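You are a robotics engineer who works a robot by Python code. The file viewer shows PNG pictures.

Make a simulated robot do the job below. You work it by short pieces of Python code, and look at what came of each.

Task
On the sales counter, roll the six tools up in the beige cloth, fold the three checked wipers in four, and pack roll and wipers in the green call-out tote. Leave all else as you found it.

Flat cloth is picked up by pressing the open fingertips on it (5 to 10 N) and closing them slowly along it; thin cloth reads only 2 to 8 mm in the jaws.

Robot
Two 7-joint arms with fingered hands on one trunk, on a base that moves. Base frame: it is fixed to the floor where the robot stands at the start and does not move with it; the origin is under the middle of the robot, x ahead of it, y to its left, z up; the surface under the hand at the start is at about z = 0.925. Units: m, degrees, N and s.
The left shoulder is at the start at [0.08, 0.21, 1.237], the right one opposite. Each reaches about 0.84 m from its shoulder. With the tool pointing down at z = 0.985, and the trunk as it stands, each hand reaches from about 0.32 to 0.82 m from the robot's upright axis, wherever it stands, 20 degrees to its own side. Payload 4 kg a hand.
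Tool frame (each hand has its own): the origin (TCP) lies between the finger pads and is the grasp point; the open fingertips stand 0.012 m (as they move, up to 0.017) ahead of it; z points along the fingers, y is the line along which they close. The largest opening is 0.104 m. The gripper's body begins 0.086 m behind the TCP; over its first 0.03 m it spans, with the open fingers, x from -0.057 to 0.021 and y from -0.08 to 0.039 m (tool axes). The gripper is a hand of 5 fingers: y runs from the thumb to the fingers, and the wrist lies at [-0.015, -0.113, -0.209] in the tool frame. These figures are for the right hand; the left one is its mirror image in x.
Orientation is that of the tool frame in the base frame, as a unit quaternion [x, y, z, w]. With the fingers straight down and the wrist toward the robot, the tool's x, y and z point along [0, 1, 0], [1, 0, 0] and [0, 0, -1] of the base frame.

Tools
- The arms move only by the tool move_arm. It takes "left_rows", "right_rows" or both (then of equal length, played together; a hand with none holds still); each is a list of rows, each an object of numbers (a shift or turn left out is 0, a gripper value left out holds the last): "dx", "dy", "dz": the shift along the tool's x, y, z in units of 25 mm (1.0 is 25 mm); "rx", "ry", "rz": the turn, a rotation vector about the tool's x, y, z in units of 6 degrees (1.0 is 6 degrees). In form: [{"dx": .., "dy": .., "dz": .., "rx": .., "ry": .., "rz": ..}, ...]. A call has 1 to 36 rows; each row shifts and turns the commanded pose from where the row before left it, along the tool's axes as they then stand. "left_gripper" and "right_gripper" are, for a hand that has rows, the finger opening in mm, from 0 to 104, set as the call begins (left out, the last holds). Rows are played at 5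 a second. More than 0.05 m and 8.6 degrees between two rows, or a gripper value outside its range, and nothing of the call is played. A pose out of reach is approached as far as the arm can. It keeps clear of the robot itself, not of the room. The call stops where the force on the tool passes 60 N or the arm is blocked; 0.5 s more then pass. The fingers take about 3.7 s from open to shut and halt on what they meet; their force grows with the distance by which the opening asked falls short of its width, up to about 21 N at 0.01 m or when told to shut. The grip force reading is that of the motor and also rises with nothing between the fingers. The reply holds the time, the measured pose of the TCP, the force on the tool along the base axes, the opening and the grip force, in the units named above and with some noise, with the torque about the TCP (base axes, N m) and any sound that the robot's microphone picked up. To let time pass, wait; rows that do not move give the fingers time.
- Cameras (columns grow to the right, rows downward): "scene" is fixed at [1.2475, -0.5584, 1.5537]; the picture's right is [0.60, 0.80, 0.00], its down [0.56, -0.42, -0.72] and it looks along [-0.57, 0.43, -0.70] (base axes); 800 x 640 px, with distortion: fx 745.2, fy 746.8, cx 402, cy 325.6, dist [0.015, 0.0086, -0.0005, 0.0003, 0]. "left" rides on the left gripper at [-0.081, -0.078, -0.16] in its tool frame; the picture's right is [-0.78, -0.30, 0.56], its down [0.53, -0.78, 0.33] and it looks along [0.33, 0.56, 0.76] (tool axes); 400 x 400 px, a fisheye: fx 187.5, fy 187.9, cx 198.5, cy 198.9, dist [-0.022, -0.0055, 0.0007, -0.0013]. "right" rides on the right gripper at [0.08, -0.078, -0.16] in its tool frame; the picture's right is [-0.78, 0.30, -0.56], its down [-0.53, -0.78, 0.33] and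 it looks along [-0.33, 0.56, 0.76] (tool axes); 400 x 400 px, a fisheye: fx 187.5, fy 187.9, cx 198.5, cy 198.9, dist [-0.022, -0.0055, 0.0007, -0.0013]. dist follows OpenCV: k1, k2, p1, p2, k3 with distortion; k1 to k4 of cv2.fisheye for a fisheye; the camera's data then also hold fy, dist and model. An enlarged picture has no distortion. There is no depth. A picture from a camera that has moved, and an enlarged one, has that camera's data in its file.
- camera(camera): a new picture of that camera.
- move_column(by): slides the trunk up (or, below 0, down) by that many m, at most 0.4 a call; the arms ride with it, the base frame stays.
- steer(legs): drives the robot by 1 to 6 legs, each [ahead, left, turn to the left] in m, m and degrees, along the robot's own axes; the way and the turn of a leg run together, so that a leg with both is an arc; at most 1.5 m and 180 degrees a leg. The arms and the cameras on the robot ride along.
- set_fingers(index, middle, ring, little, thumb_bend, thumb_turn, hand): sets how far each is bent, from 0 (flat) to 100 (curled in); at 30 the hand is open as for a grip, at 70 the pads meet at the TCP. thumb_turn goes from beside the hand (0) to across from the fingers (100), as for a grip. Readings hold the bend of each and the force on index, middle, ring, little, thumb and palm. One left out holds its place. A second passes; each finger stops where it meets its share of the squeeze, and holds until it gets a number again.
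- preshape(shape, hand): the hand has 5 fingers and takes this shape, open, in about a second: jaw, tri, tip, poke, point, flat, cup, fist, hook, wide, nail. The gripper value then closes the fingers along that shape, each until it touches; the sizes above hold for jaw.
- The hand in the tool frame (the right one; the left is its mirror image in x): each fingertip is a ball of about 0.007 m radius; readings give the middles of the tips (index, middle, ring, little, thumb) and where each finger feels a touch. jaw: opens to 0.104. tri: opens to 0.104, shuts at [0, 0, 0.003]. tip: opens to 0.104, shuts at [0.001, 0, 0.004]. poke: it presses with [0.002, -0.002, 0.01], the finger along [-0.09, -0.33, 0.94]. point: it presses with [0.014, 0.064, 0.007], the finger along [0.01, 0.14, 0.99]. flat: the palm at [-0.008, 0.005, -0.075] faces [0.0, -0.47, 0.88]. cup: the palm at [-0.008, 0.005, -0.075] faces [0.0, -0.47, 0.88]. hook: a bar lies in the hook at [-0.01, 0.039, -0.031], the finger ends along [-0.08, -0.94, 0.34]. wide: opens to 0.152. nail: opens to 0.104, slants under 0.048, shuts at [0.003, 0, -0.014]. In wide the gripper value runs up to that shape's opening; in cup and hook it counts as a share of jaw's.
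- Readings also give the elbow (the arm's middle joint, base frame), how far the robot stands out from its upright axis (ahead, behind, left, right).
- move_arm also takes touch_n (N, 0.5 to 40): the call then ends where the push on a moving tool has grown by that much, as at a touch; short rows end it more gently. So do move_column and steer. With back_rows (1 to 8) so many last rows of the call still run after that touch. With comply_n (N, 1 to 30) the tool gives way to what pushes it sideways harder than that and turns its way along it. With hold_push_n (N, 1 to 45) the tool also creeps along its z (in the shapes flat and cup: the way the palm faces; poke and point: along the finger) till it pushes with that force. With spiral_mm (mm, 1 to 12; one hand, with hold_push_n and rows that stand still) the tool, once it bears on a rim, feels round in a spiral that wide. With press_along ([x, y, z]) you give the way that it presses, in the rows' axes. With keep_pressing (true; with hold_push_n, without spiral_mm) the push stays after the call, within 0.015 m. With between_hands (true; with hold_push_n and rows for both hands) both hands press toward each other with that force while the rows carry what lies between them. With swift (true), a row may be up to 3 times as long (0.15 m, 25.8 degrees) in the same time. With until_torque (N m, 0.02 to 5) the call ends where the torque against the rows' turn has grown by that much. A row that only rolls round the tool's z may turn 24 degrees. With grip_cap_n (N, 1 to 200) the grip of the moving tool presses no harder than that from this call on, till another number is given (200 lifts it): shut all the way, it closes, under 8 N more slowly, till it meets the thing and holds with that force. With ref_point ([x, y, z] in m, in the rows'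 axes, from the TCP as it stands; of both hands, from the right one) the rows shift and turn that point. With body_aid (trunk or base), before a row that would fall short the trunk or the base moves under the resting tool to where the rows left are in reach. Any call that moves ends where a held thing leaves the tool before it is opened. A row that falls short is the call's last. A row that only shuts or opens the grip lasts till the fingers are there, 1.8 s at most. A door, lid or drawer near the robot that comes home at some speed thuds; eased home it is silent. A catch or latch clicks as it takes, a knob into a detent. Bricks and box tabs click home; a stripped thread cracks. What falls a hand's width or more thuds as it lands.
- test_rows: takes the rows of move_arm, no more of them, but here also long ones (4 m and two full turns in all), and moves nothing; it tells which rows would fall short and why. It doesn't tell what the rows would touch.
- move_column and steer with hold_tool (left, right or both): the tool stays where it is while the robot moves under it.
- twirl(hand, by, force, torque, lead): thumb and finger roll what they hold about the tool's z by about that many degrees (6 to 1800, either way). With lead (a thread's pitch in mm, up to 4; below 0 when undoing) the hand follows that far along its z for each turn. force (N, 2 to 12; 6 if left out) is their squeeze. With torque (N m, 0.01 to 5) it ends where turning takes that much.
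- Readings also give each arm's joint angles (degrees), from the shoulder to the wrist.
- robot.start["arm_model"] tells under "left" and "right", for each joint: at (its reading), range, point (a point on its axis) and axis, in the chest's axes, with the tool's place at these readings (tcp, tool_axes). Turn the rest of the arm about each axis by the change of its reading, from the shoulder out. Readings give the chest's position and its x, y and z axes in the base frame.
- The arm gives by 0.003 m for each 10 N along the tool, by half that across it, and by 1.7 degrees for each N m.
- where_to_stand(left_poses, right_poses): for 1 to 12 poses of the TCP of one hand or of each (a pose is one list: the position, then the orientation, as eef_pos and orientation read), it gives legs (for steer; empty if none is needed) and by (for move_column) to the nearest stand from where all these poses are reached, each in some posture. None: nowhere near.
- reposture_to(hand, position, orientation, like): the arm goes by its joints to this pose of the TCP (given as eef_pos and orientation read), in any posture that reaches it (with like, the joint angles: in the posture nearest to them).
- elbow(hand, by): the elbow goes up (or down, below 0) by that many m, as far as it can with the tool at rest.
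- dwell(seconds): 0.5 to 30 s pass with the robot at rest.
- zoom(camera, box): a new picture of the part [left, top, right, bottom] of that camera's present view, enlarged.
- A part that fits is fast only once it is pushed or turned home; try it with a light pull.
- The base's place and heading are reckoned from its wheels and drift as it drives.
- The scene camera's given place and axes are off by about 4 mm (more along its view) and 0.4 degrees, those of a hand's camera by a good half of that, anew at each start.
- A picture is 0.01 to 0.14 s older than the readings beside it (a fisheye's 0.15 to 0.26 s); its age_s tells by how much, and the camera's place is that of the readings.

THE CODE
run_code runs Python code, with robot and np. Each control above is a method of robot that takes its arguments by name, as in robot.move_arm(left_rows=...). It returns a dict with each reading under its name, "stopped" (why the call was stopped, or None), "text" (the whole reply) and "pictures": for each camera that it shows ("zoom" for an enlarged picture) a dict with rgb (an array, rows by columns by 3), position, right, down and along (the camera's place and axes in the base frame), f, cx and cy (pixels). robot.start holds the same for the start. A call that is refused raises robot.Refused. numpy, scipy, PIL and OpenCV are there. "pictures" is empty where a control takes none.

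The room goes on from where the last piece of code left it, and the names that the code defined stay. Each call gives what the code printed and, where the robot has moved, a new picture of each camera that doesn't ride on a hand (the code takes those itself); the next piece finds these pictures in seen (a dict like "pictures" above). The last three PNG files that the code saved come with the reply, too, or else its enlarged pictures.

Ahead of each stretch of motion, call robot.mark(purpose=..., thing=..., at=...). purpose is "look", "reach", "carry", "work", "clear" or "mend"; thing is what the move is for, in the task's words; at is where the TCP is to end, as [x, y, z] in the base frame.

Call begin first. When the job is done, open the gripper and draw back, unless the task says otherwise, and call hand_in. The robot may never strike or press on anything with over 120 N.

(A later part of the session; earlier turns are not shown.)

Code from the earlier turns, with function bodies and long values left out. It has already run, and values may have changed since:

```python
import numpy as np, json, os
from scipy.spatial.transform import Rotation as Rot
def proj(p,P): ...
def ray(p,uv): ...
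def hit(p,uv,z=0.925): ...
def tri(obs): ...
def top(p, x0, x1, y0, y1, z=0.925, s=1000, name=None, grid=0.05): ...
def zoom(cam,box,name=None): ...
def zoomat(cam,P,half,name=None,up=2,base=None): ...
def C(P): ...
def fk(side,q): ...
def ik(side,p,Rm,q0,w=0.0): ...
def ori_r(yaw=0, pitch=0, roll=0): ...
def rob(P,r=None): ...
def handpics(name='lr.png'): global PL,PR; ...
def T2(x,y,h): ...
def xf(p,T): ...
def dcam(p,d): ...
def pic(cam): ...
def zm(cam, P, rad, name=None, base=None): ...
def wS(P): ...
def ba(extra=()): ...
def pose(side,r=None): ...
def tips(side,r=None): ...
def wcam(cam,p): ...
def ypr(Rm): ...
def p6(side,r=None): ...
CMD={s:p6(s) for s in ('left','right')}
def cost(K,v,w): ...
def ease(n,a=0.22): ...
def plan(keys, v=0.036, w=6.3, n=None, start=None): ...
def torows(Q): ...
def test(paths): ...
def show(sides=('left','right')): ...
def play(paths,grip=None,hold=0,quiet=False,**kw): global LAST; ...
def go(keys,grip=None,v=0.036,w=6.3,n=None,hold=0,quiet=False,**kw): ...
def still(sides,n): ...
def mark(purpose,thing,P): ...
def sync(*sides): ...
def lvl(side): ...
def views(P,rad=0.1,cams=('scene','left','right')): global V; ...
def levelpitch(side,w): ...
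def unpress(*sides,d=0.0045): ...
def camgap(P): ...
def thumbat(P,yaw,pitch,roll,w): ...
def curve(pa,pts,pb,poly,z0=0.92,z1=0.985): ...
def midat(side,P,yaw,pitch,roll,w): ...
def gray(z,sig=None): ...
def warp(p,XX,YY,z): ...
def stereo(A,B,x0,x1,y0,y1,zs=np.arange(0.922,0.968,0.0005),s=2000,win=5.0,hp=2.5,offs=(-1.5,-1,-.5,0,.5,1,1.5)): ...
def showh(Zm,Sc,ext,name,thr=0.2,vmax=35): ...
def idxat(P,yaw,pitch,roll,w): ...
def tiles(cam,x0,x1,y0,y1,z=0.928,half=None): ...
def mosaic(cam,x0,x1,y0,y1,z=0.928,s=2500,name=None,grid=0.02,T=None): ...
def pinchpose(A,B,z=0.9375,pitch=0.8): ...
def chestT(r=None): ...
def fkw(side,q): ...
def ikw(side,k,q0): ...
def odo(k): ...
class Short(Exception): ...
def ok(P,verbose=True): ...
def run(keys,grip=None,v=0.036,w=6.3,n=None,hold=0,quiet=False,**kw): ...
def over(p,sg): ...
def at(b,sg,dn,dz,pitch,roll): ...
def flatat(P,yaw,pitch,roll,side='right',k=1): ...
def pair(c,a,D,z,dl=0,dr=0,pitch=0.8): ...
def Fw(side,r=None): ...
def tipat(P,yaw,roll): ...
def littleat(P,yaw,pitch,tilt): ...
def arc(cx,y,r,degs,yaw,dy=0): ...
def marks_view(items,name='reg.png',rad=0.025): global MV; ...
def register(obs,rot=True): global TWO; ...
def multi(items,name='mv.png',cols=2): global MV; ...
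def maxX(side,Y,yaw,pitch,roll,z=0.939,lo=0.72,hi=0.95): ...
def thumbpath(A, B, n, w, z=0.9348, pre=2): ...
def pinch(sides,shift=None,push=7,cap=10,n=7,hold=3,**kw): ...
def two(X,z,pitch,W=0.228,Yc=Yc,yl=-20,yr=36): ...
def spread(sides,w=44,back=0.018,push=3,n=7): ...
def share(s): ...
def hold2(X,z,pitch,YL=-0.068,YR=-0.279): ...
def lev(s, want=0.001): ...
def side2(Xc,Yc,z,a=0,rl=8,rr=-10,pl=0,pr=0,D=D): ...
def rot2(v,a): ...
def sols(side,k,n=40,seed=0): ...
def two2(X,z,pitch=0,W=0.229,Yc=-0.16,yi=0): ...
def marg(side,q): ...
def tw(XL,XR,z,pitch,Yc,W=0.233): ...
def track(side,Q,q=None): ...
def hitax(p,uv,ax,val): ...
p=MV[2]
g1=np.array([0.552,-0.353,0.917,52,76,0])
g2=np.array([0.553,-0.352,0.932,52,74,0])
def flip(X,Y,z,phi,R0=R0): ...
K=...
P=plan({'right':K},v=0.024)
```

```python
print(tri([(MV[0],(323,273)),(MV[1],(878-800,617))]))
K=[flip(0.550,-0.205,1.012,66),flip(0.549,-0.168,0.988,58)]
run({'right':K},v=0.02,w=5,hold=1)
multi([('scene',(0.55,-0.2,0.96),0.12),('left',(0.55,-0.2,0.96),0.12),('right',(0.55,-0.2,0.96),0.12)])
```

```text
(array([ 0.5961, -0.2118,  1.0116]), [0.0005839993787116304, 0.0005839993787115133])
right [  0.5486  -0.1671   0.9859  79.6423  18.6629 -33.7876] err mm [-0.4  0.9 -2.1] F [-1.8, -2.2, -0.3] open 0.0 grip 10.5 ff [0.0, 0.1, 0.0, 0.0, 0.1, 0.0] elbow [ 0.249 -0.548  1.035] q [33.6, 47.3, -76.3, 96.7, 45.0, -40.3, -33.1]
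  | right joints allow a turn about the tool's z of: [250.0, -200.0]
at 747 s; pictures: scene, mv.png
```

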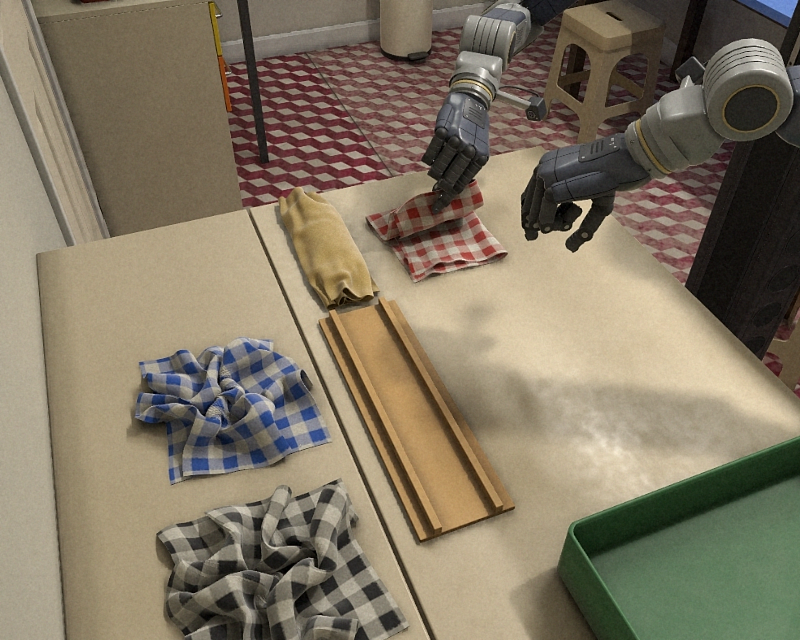

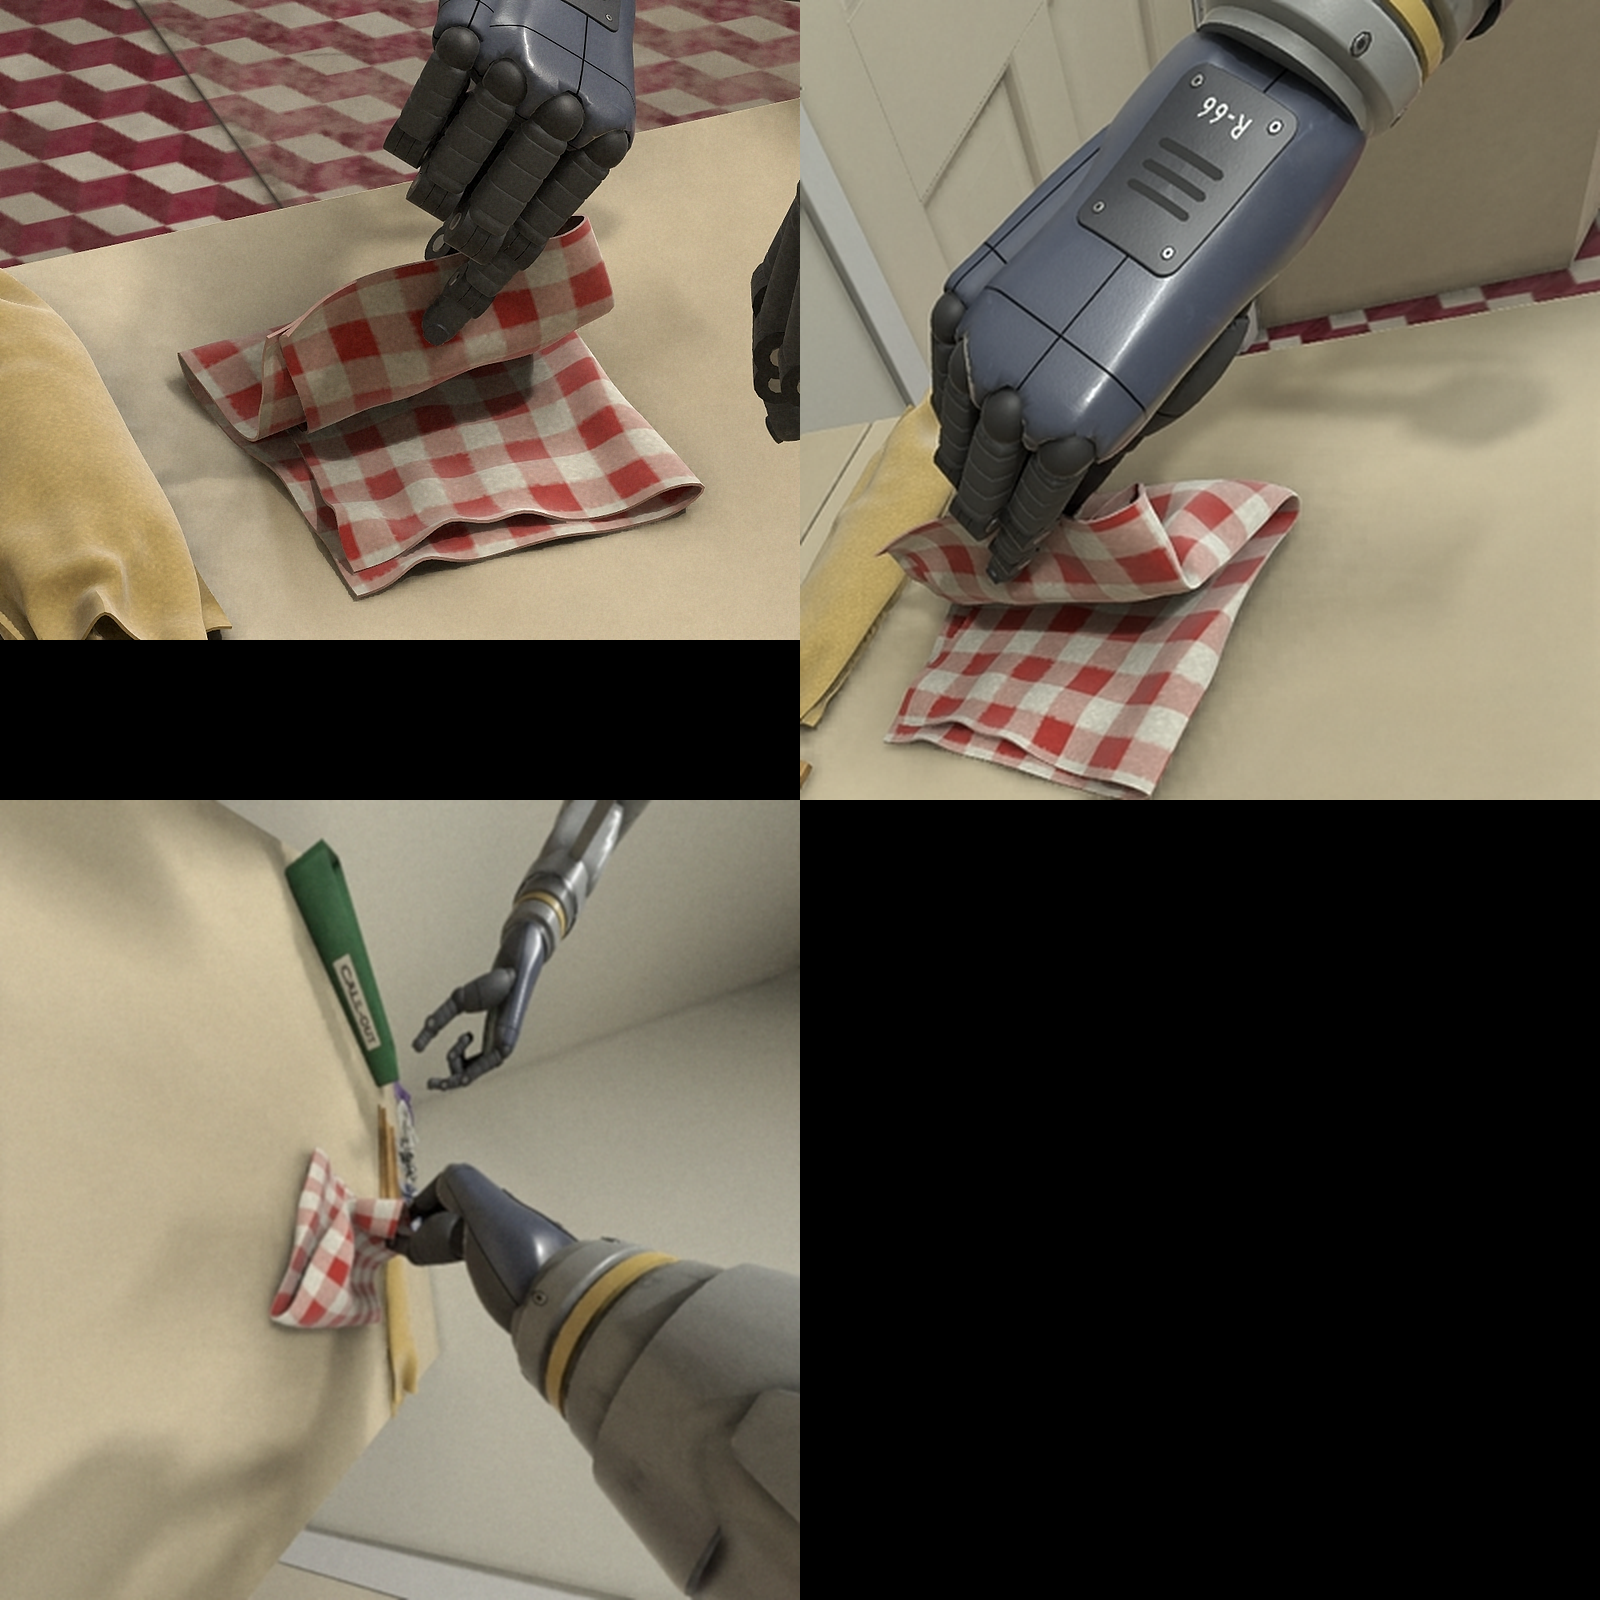

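```python
K=[flip(0.546,-0.148,0.973,76),flip(0.543,-0.132,0.962,100),flip(0.541,-0.125,0.959,120)]
run({'right':K},v=0.016,w=6,hold=1)
multi([('scene',(0.55,-0.17,0.95),0.12),('left',(0.55,-0.17,0.95),0.12),('right',(0.55,-0.17,0.95),0.12)])
```

```text
right [  0.5405  -0.1242   0.957   76.5965 -42.3543 -45.6379] err mm [-0.5  0.8 -2. ] F [-0.9, -1.7, 0.1] open 0.0 grip 10.1 ff [0.0, 0.0, 0.0, 0.0, 0.1, 0.0] elbow [ 0.36  -0.37   1.144] q [-12.4, 71.6, -81.6, 66.5, 34.8, -86.4, -28.2]
  | right joints allow a turn about the tool's z of: [140.0, -40.0]
at 750 s; pictures: scene, mv.png
```

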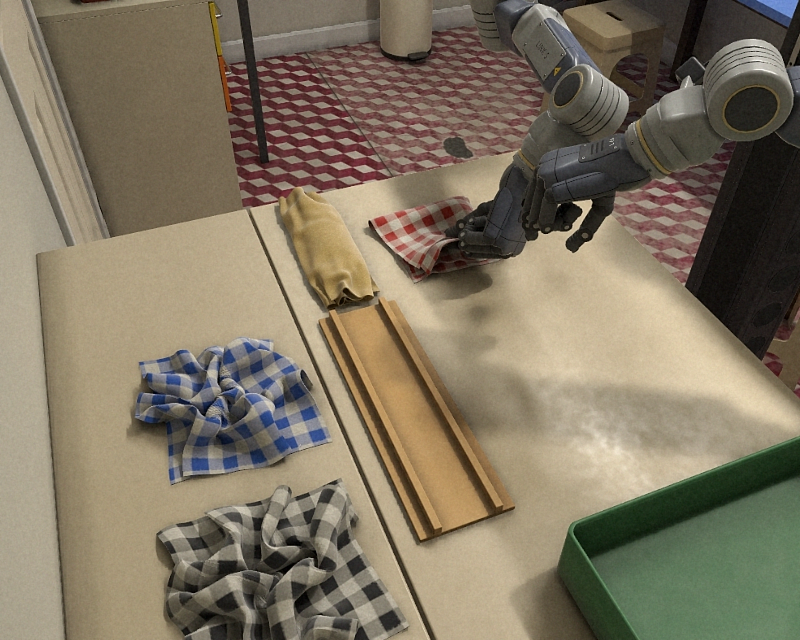

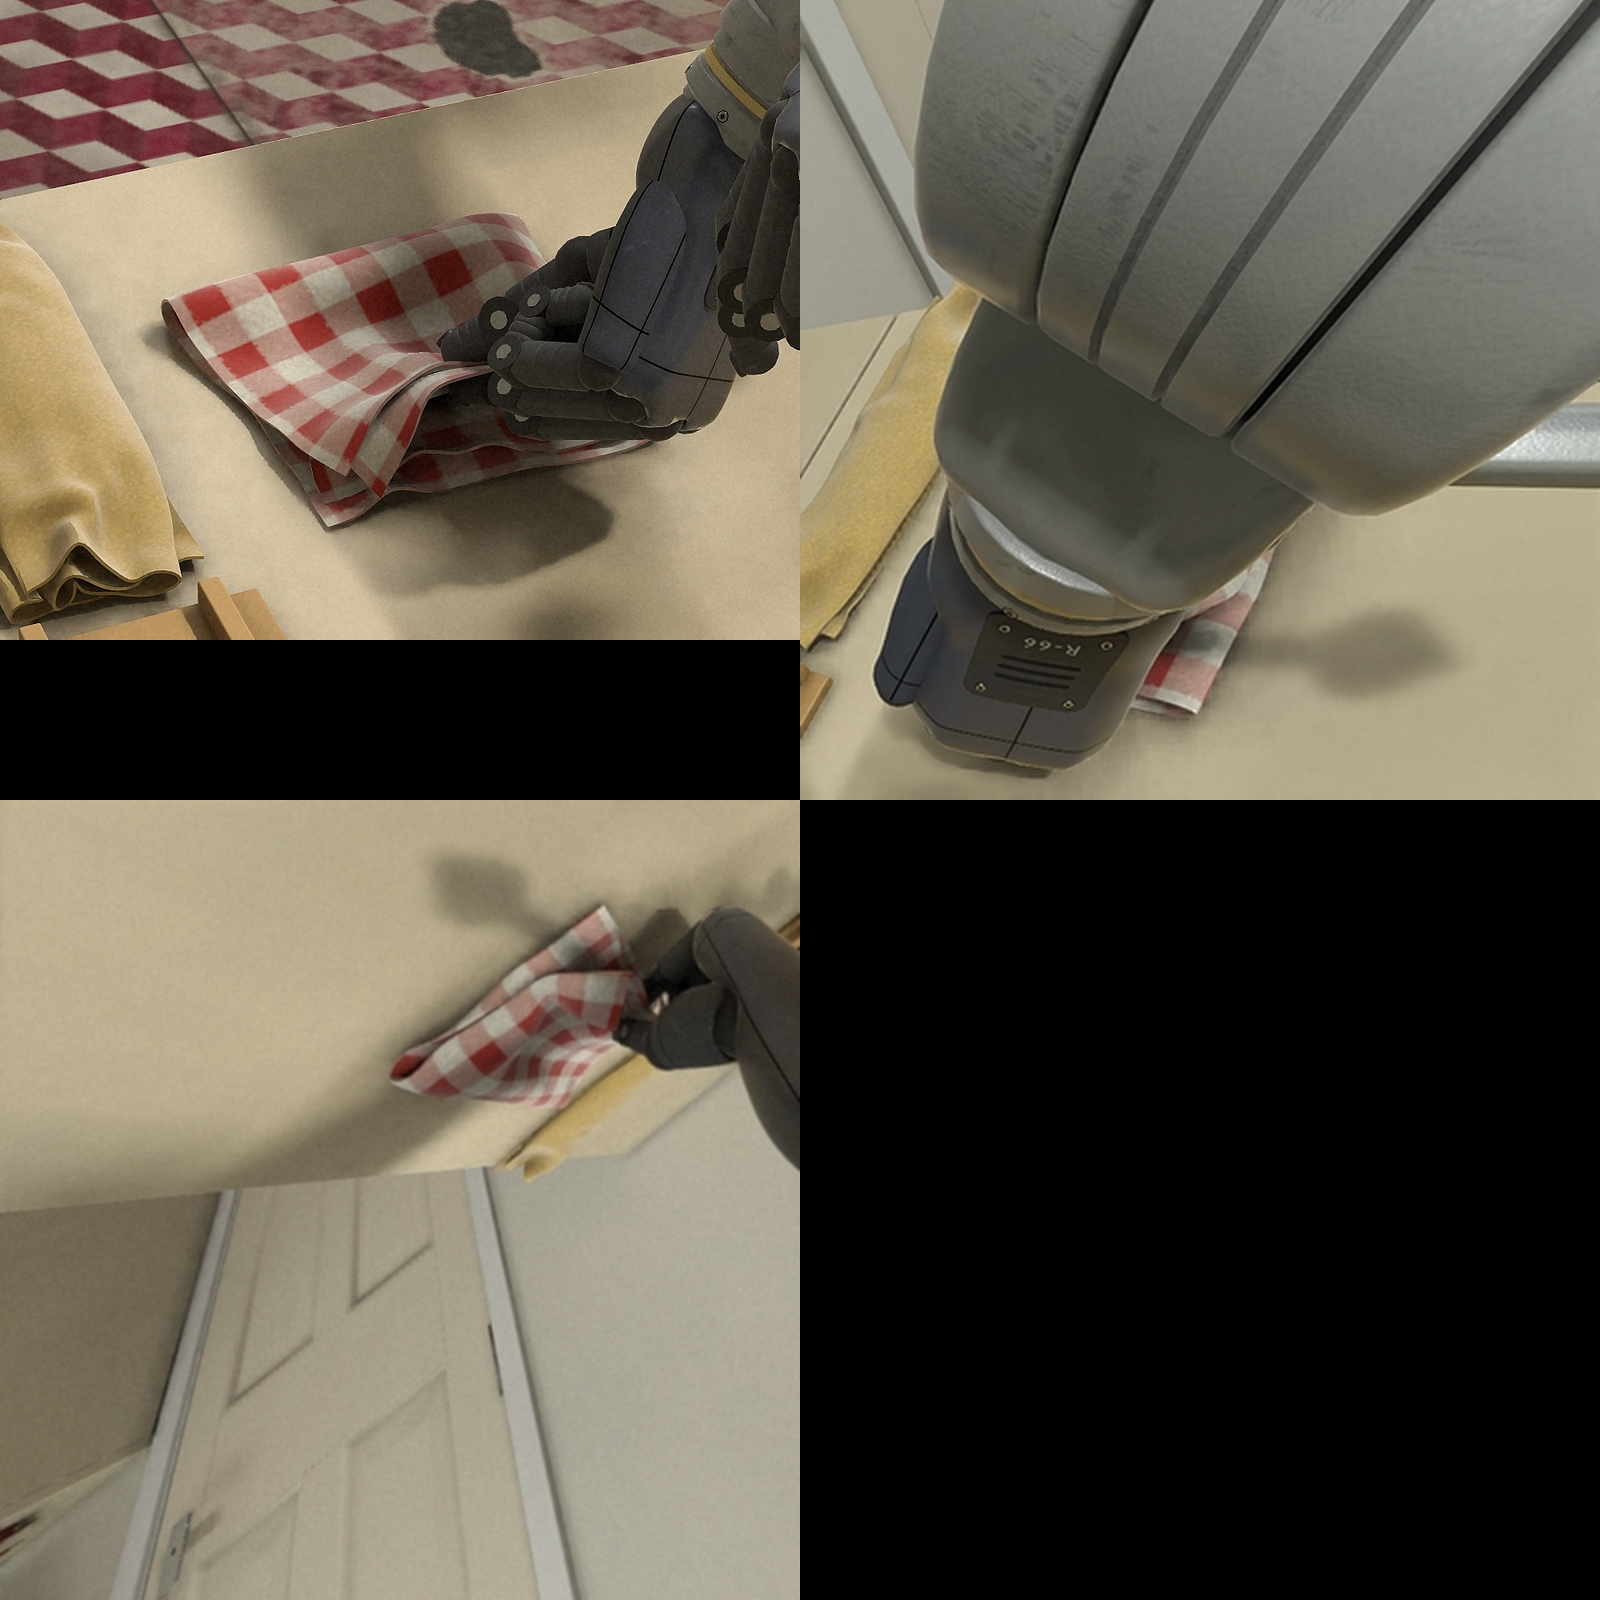

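```python
K=[flip(0.540,-0.120,0.963,120),flip(0.532,-0.088,0.972,116),flip(0.522,-0.07,1.01,95)]
KL=[[0.50,0.04,1.06,-35,8,0],[0.50,0.09,1.06,-30,8,0],[0.50,0.15,1.06,-22,8,0]]
P=plan({'right':K,'left':KL},v=0.018,w=5)
P={s:np.vstack([Q[:1],Q[:1],Q[:1],Q]) for s,Q in P.items()}
assert ok(P); print(camgap(P))
mark('clear','red checked wiper',K[-1])
play(P,grip={'right':26})
multi([('scene',(0.55,-0.17,0.95),0.12),('left',(0.55,-0.17,0.95),0.12),('right',(0.55,-0.17,0.95),0.12)])
```

```text
[0.202 0.202 0.202 0.202 0.202 0.203 0.203 0.203 0.206 0.209 0.214 0.221 0.229 0.233]
right [  0.5213  -0.0691   1.0074  80.0374 -17.8393 -39.8037] err mm [-0.7  0.9 -2.6] F [-1.5, -1.1, 0.3] open 0.0255 grip 0.1 ff [0.0, 0.0, 0.1, 0.0, 0.0, 0.0] elbow [ 0.361 -0.396  1.137] q [-7.0, 71.0, -73.4, 79.3, 35.7, -77.7, -18.2]
left [  0.4995   0.1495   1.0618 -22.0494   7.5818   0.1385] err mm [-0.5 -0.5  1.8] F [-0.7, 0.6, -1.4] open 0.0317 grip 0.1 ff [0.1, 0.1, 0.1, 0.0, 0.0, 0.0] elbow [0.093 0.305 1.191] q [83.7, 81.2, -79.1, 99.5, 89.2, -57.8, -8.9]
  | left joints allow a turn about the tool's z of: [160.0, -170.0]
  | right joints allow a turn about the tool's z of: [160.0, -90.0]
at 754 s; pictures: scene, mv.png
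```

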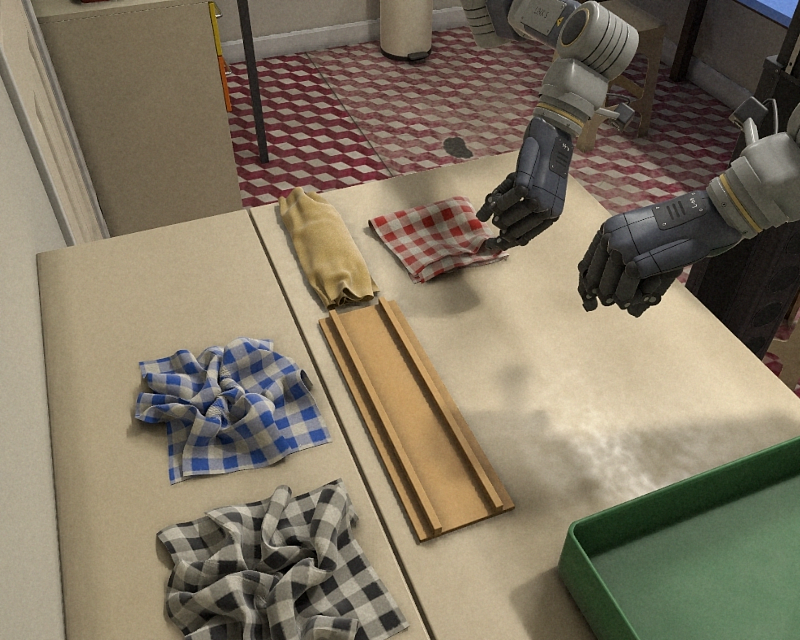

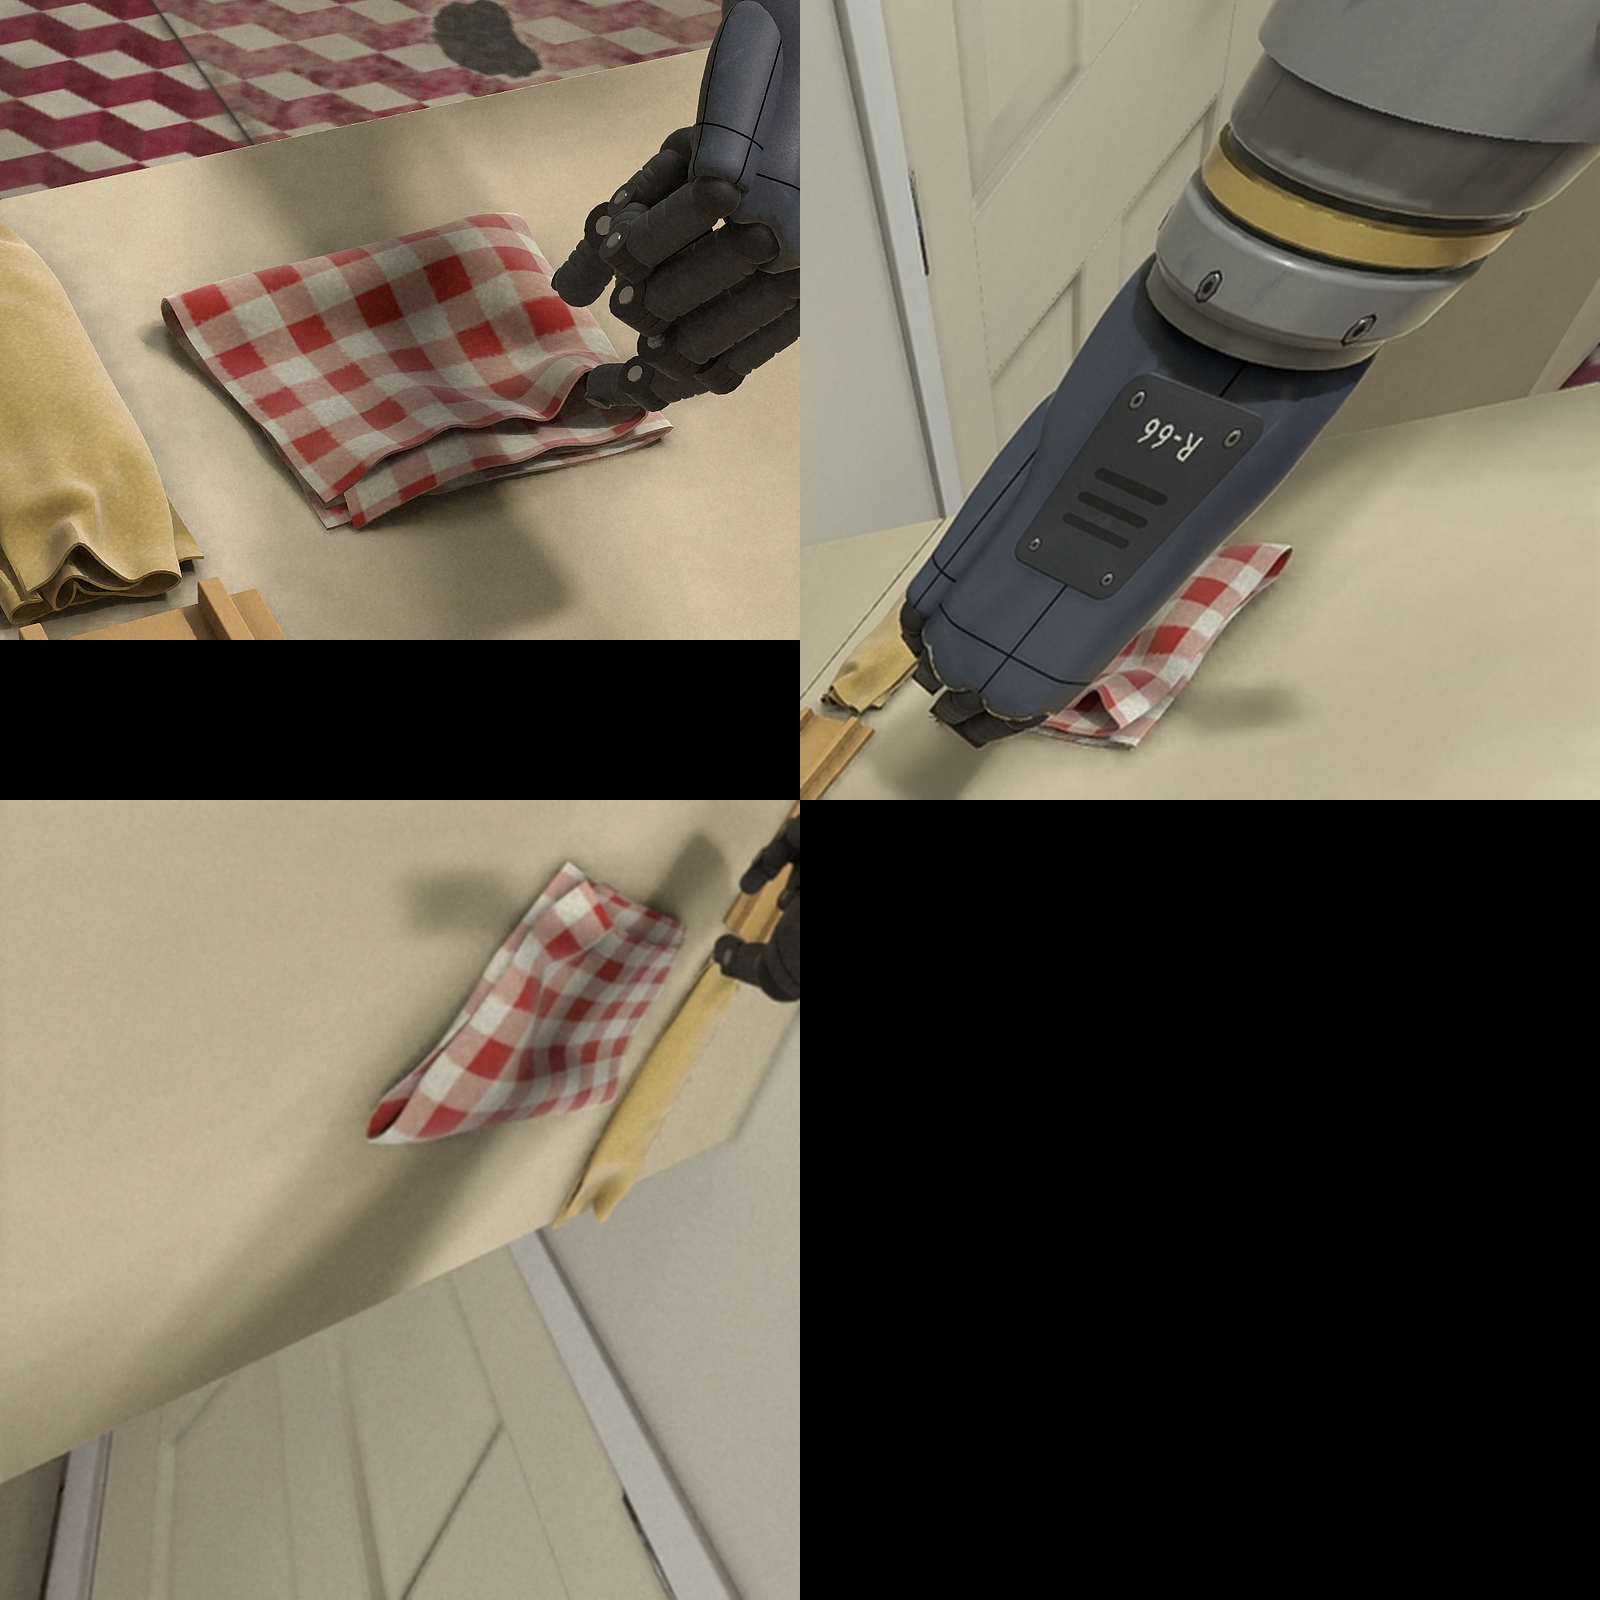

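```python
A=np.array([0.533,-0.143,0.958,35,0.3,0])
mark('reach','red checked wiper',A)
run({'right':[[0.527,-0.10,1.005,58,-6,-18],[0.532,-0.14,0.985,38,0,-2],A]},grip={'right':52},v=0.024,quiet=True)
play(still(['right'],6),hold_push_n=4)
print(tips('right'))
multi([('scene',(0.55,-0.17,0.95),0.12),('left',(0.55,-0.17,0.95),0.12),('right',(0.55,-0.17,0.95),0.12)])
```

```text
resync right wanted [ 0.533 -0.143  0.958 35.     0.3    0.   ]
right [ 0.5322 -0.1419  0.9489 35.3022  0.126  -0.6039] err mm [0. 0. 0.] F [0.4, 0.0, 0.5] open 0.0497 grip 0.0 ff [0.0, 0.0, 0.0, 0.1, 0.1, 0.1] elbow [ 0.301 -0.458  1.044] q [7.6, 51.0, -58.1, 83.7, 31.2, -74.9, 20.0]
  | right joints allow a turn about the tool's z of: [130.0, -110.0]
[[ 0.5588 -0.1224  0.9455]
 [ 0.5338 -0.1498  0.9977]
 [ 0.5405 -0.166   1.0045]
 [ 0.5466 -0.1765  1.0116]
 [ 0.5044 -0.1616  0.9459]]
at 759 s; pictures: scene, mv.png
```

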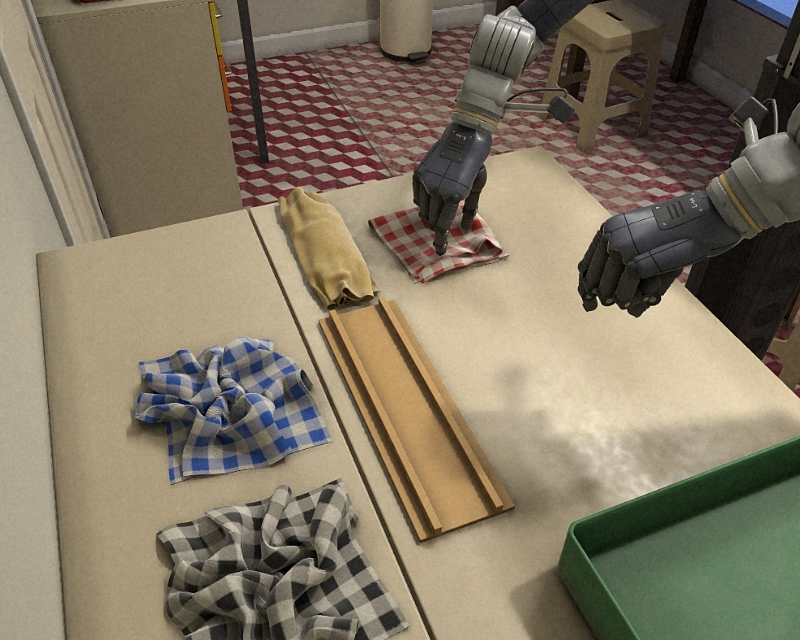

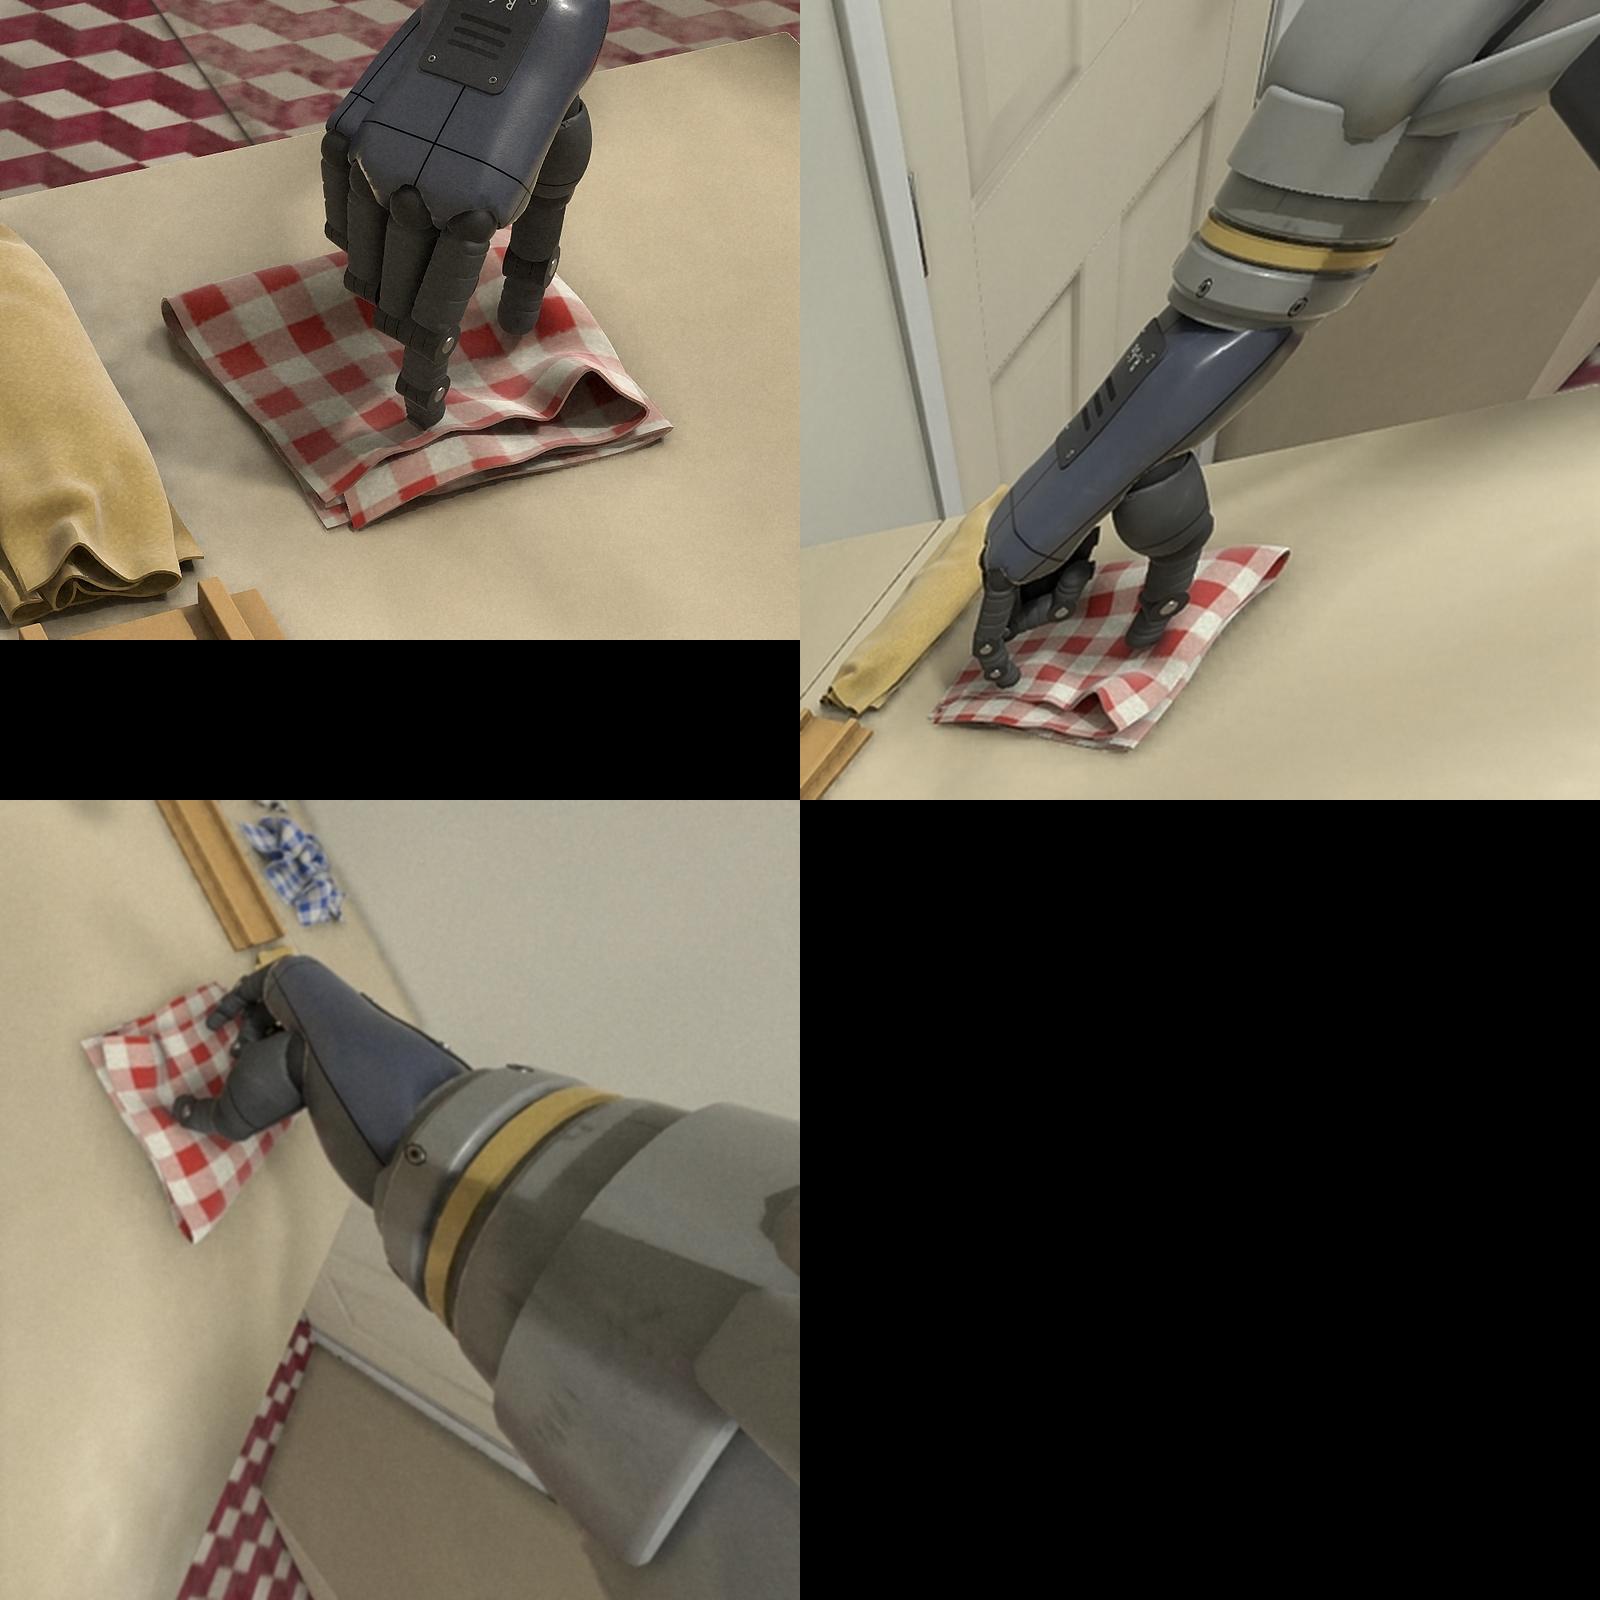

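```python
u=np.array([-0.17,0.19]); u/=np.linalg.norm(u)
A=np.array([0.532,-0.142,0.9415,35,0.3,0]); B=A.copy(); B[:2]+=0.025*u
mark('carry','red checked wiper',[0.362,0.048,0.9415])
P={'right':np.vstack([CMD['right'],(CMD['right']+A)/2,A,[A+(B-A)*t for t in ease(4)[1:]]])}
play(P,hold=1)
multi([('scene',(0.53,-0.15,0.95),0.12),('left',(0.53,-0.15,0.95),0.12)])
```

```text
right [ 0.5157 -0.1238  0.9416 34.7174  0.2452  0.0742] err mm [ 0.4 -0.4  0.1] F [-0.4, 0.0, -0.4] open 0.0499 grip 0.0 ff [0.0, 0.1, 0.0, 0.0, 0.0, 0.0] elbow [ 0.297 -0.449  1.038] q [5.3, 49.4, -58.7, 84.8, 28.6, -75.2, 23.7]
  | right joints allow a turn about the tool's z of: [130.0, -110.0]
at 760 s; pictures: scene, mv.png
```

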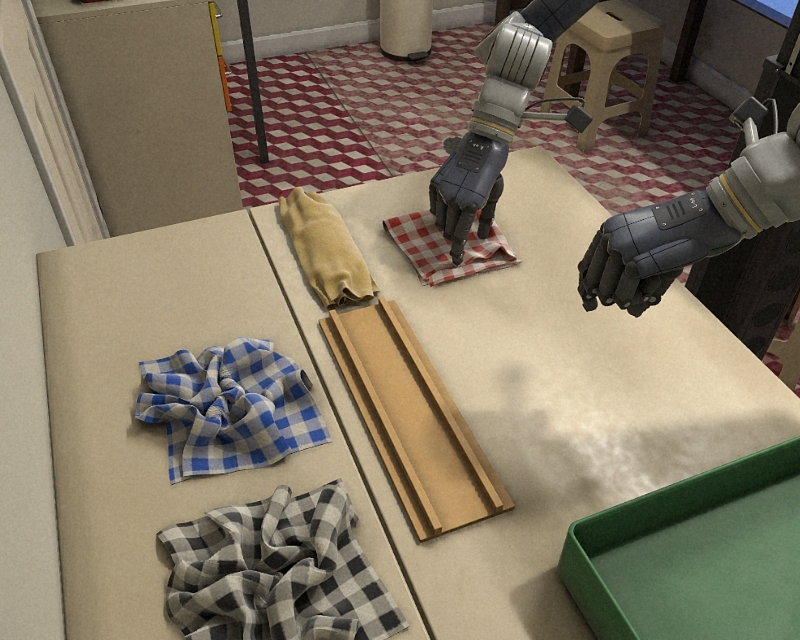

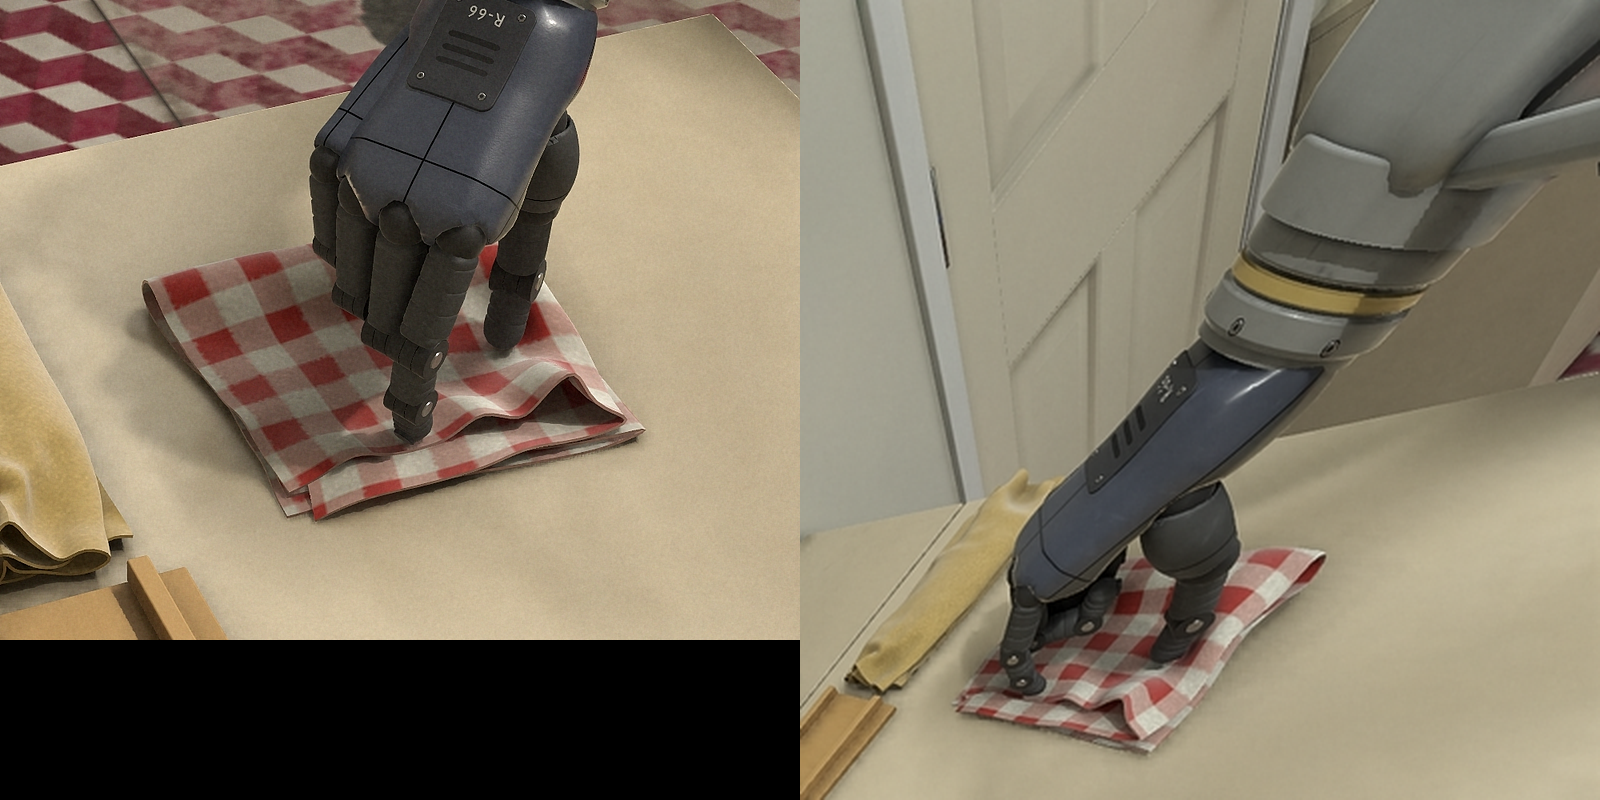

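```python
C=np.array([0.368,0.045,0.9415,35,0.3,0])
P=plan({'right':[C]},v=0.022); assert ok(P)
play(P,hold=1,quiet=True)
mark('clear','red checked wiper',[0.39,0.03,1.0])
run({'right':[[0.368,0.045,0.965,35,0.3,0],[0.40,0.0,1.02,22,4,0]]},v=0.026)
multi([('scene',(0.39,0.02,0.95),0.12),('right',(0.38,0.02,0.94),0.12),('scene',(0.88,0.02,0.93),0.13),('scene',(0.88,0.24,0.93),0.13)])
```

```text
right [ 0.401  -0.0002  1.0215 21.4357  3.9404  0.7061] err mm [ 1.  -0.2  1.5] F [0.9, -0.4, -0.5] open 0.0499 grip 0.1 ff [0.0, 0.1, 0.0, 0.0, 0.1, 0.1] elbow [ 0.317 -0.327  1.078] q [-23.2, 59.1, -57.3, 88.2, 14.9, -98.3, 59.7]
  | right joints allow a turn about the tool's z of: [100.0, -160.0]
at 765 s; pictures: scene, mv.png
```

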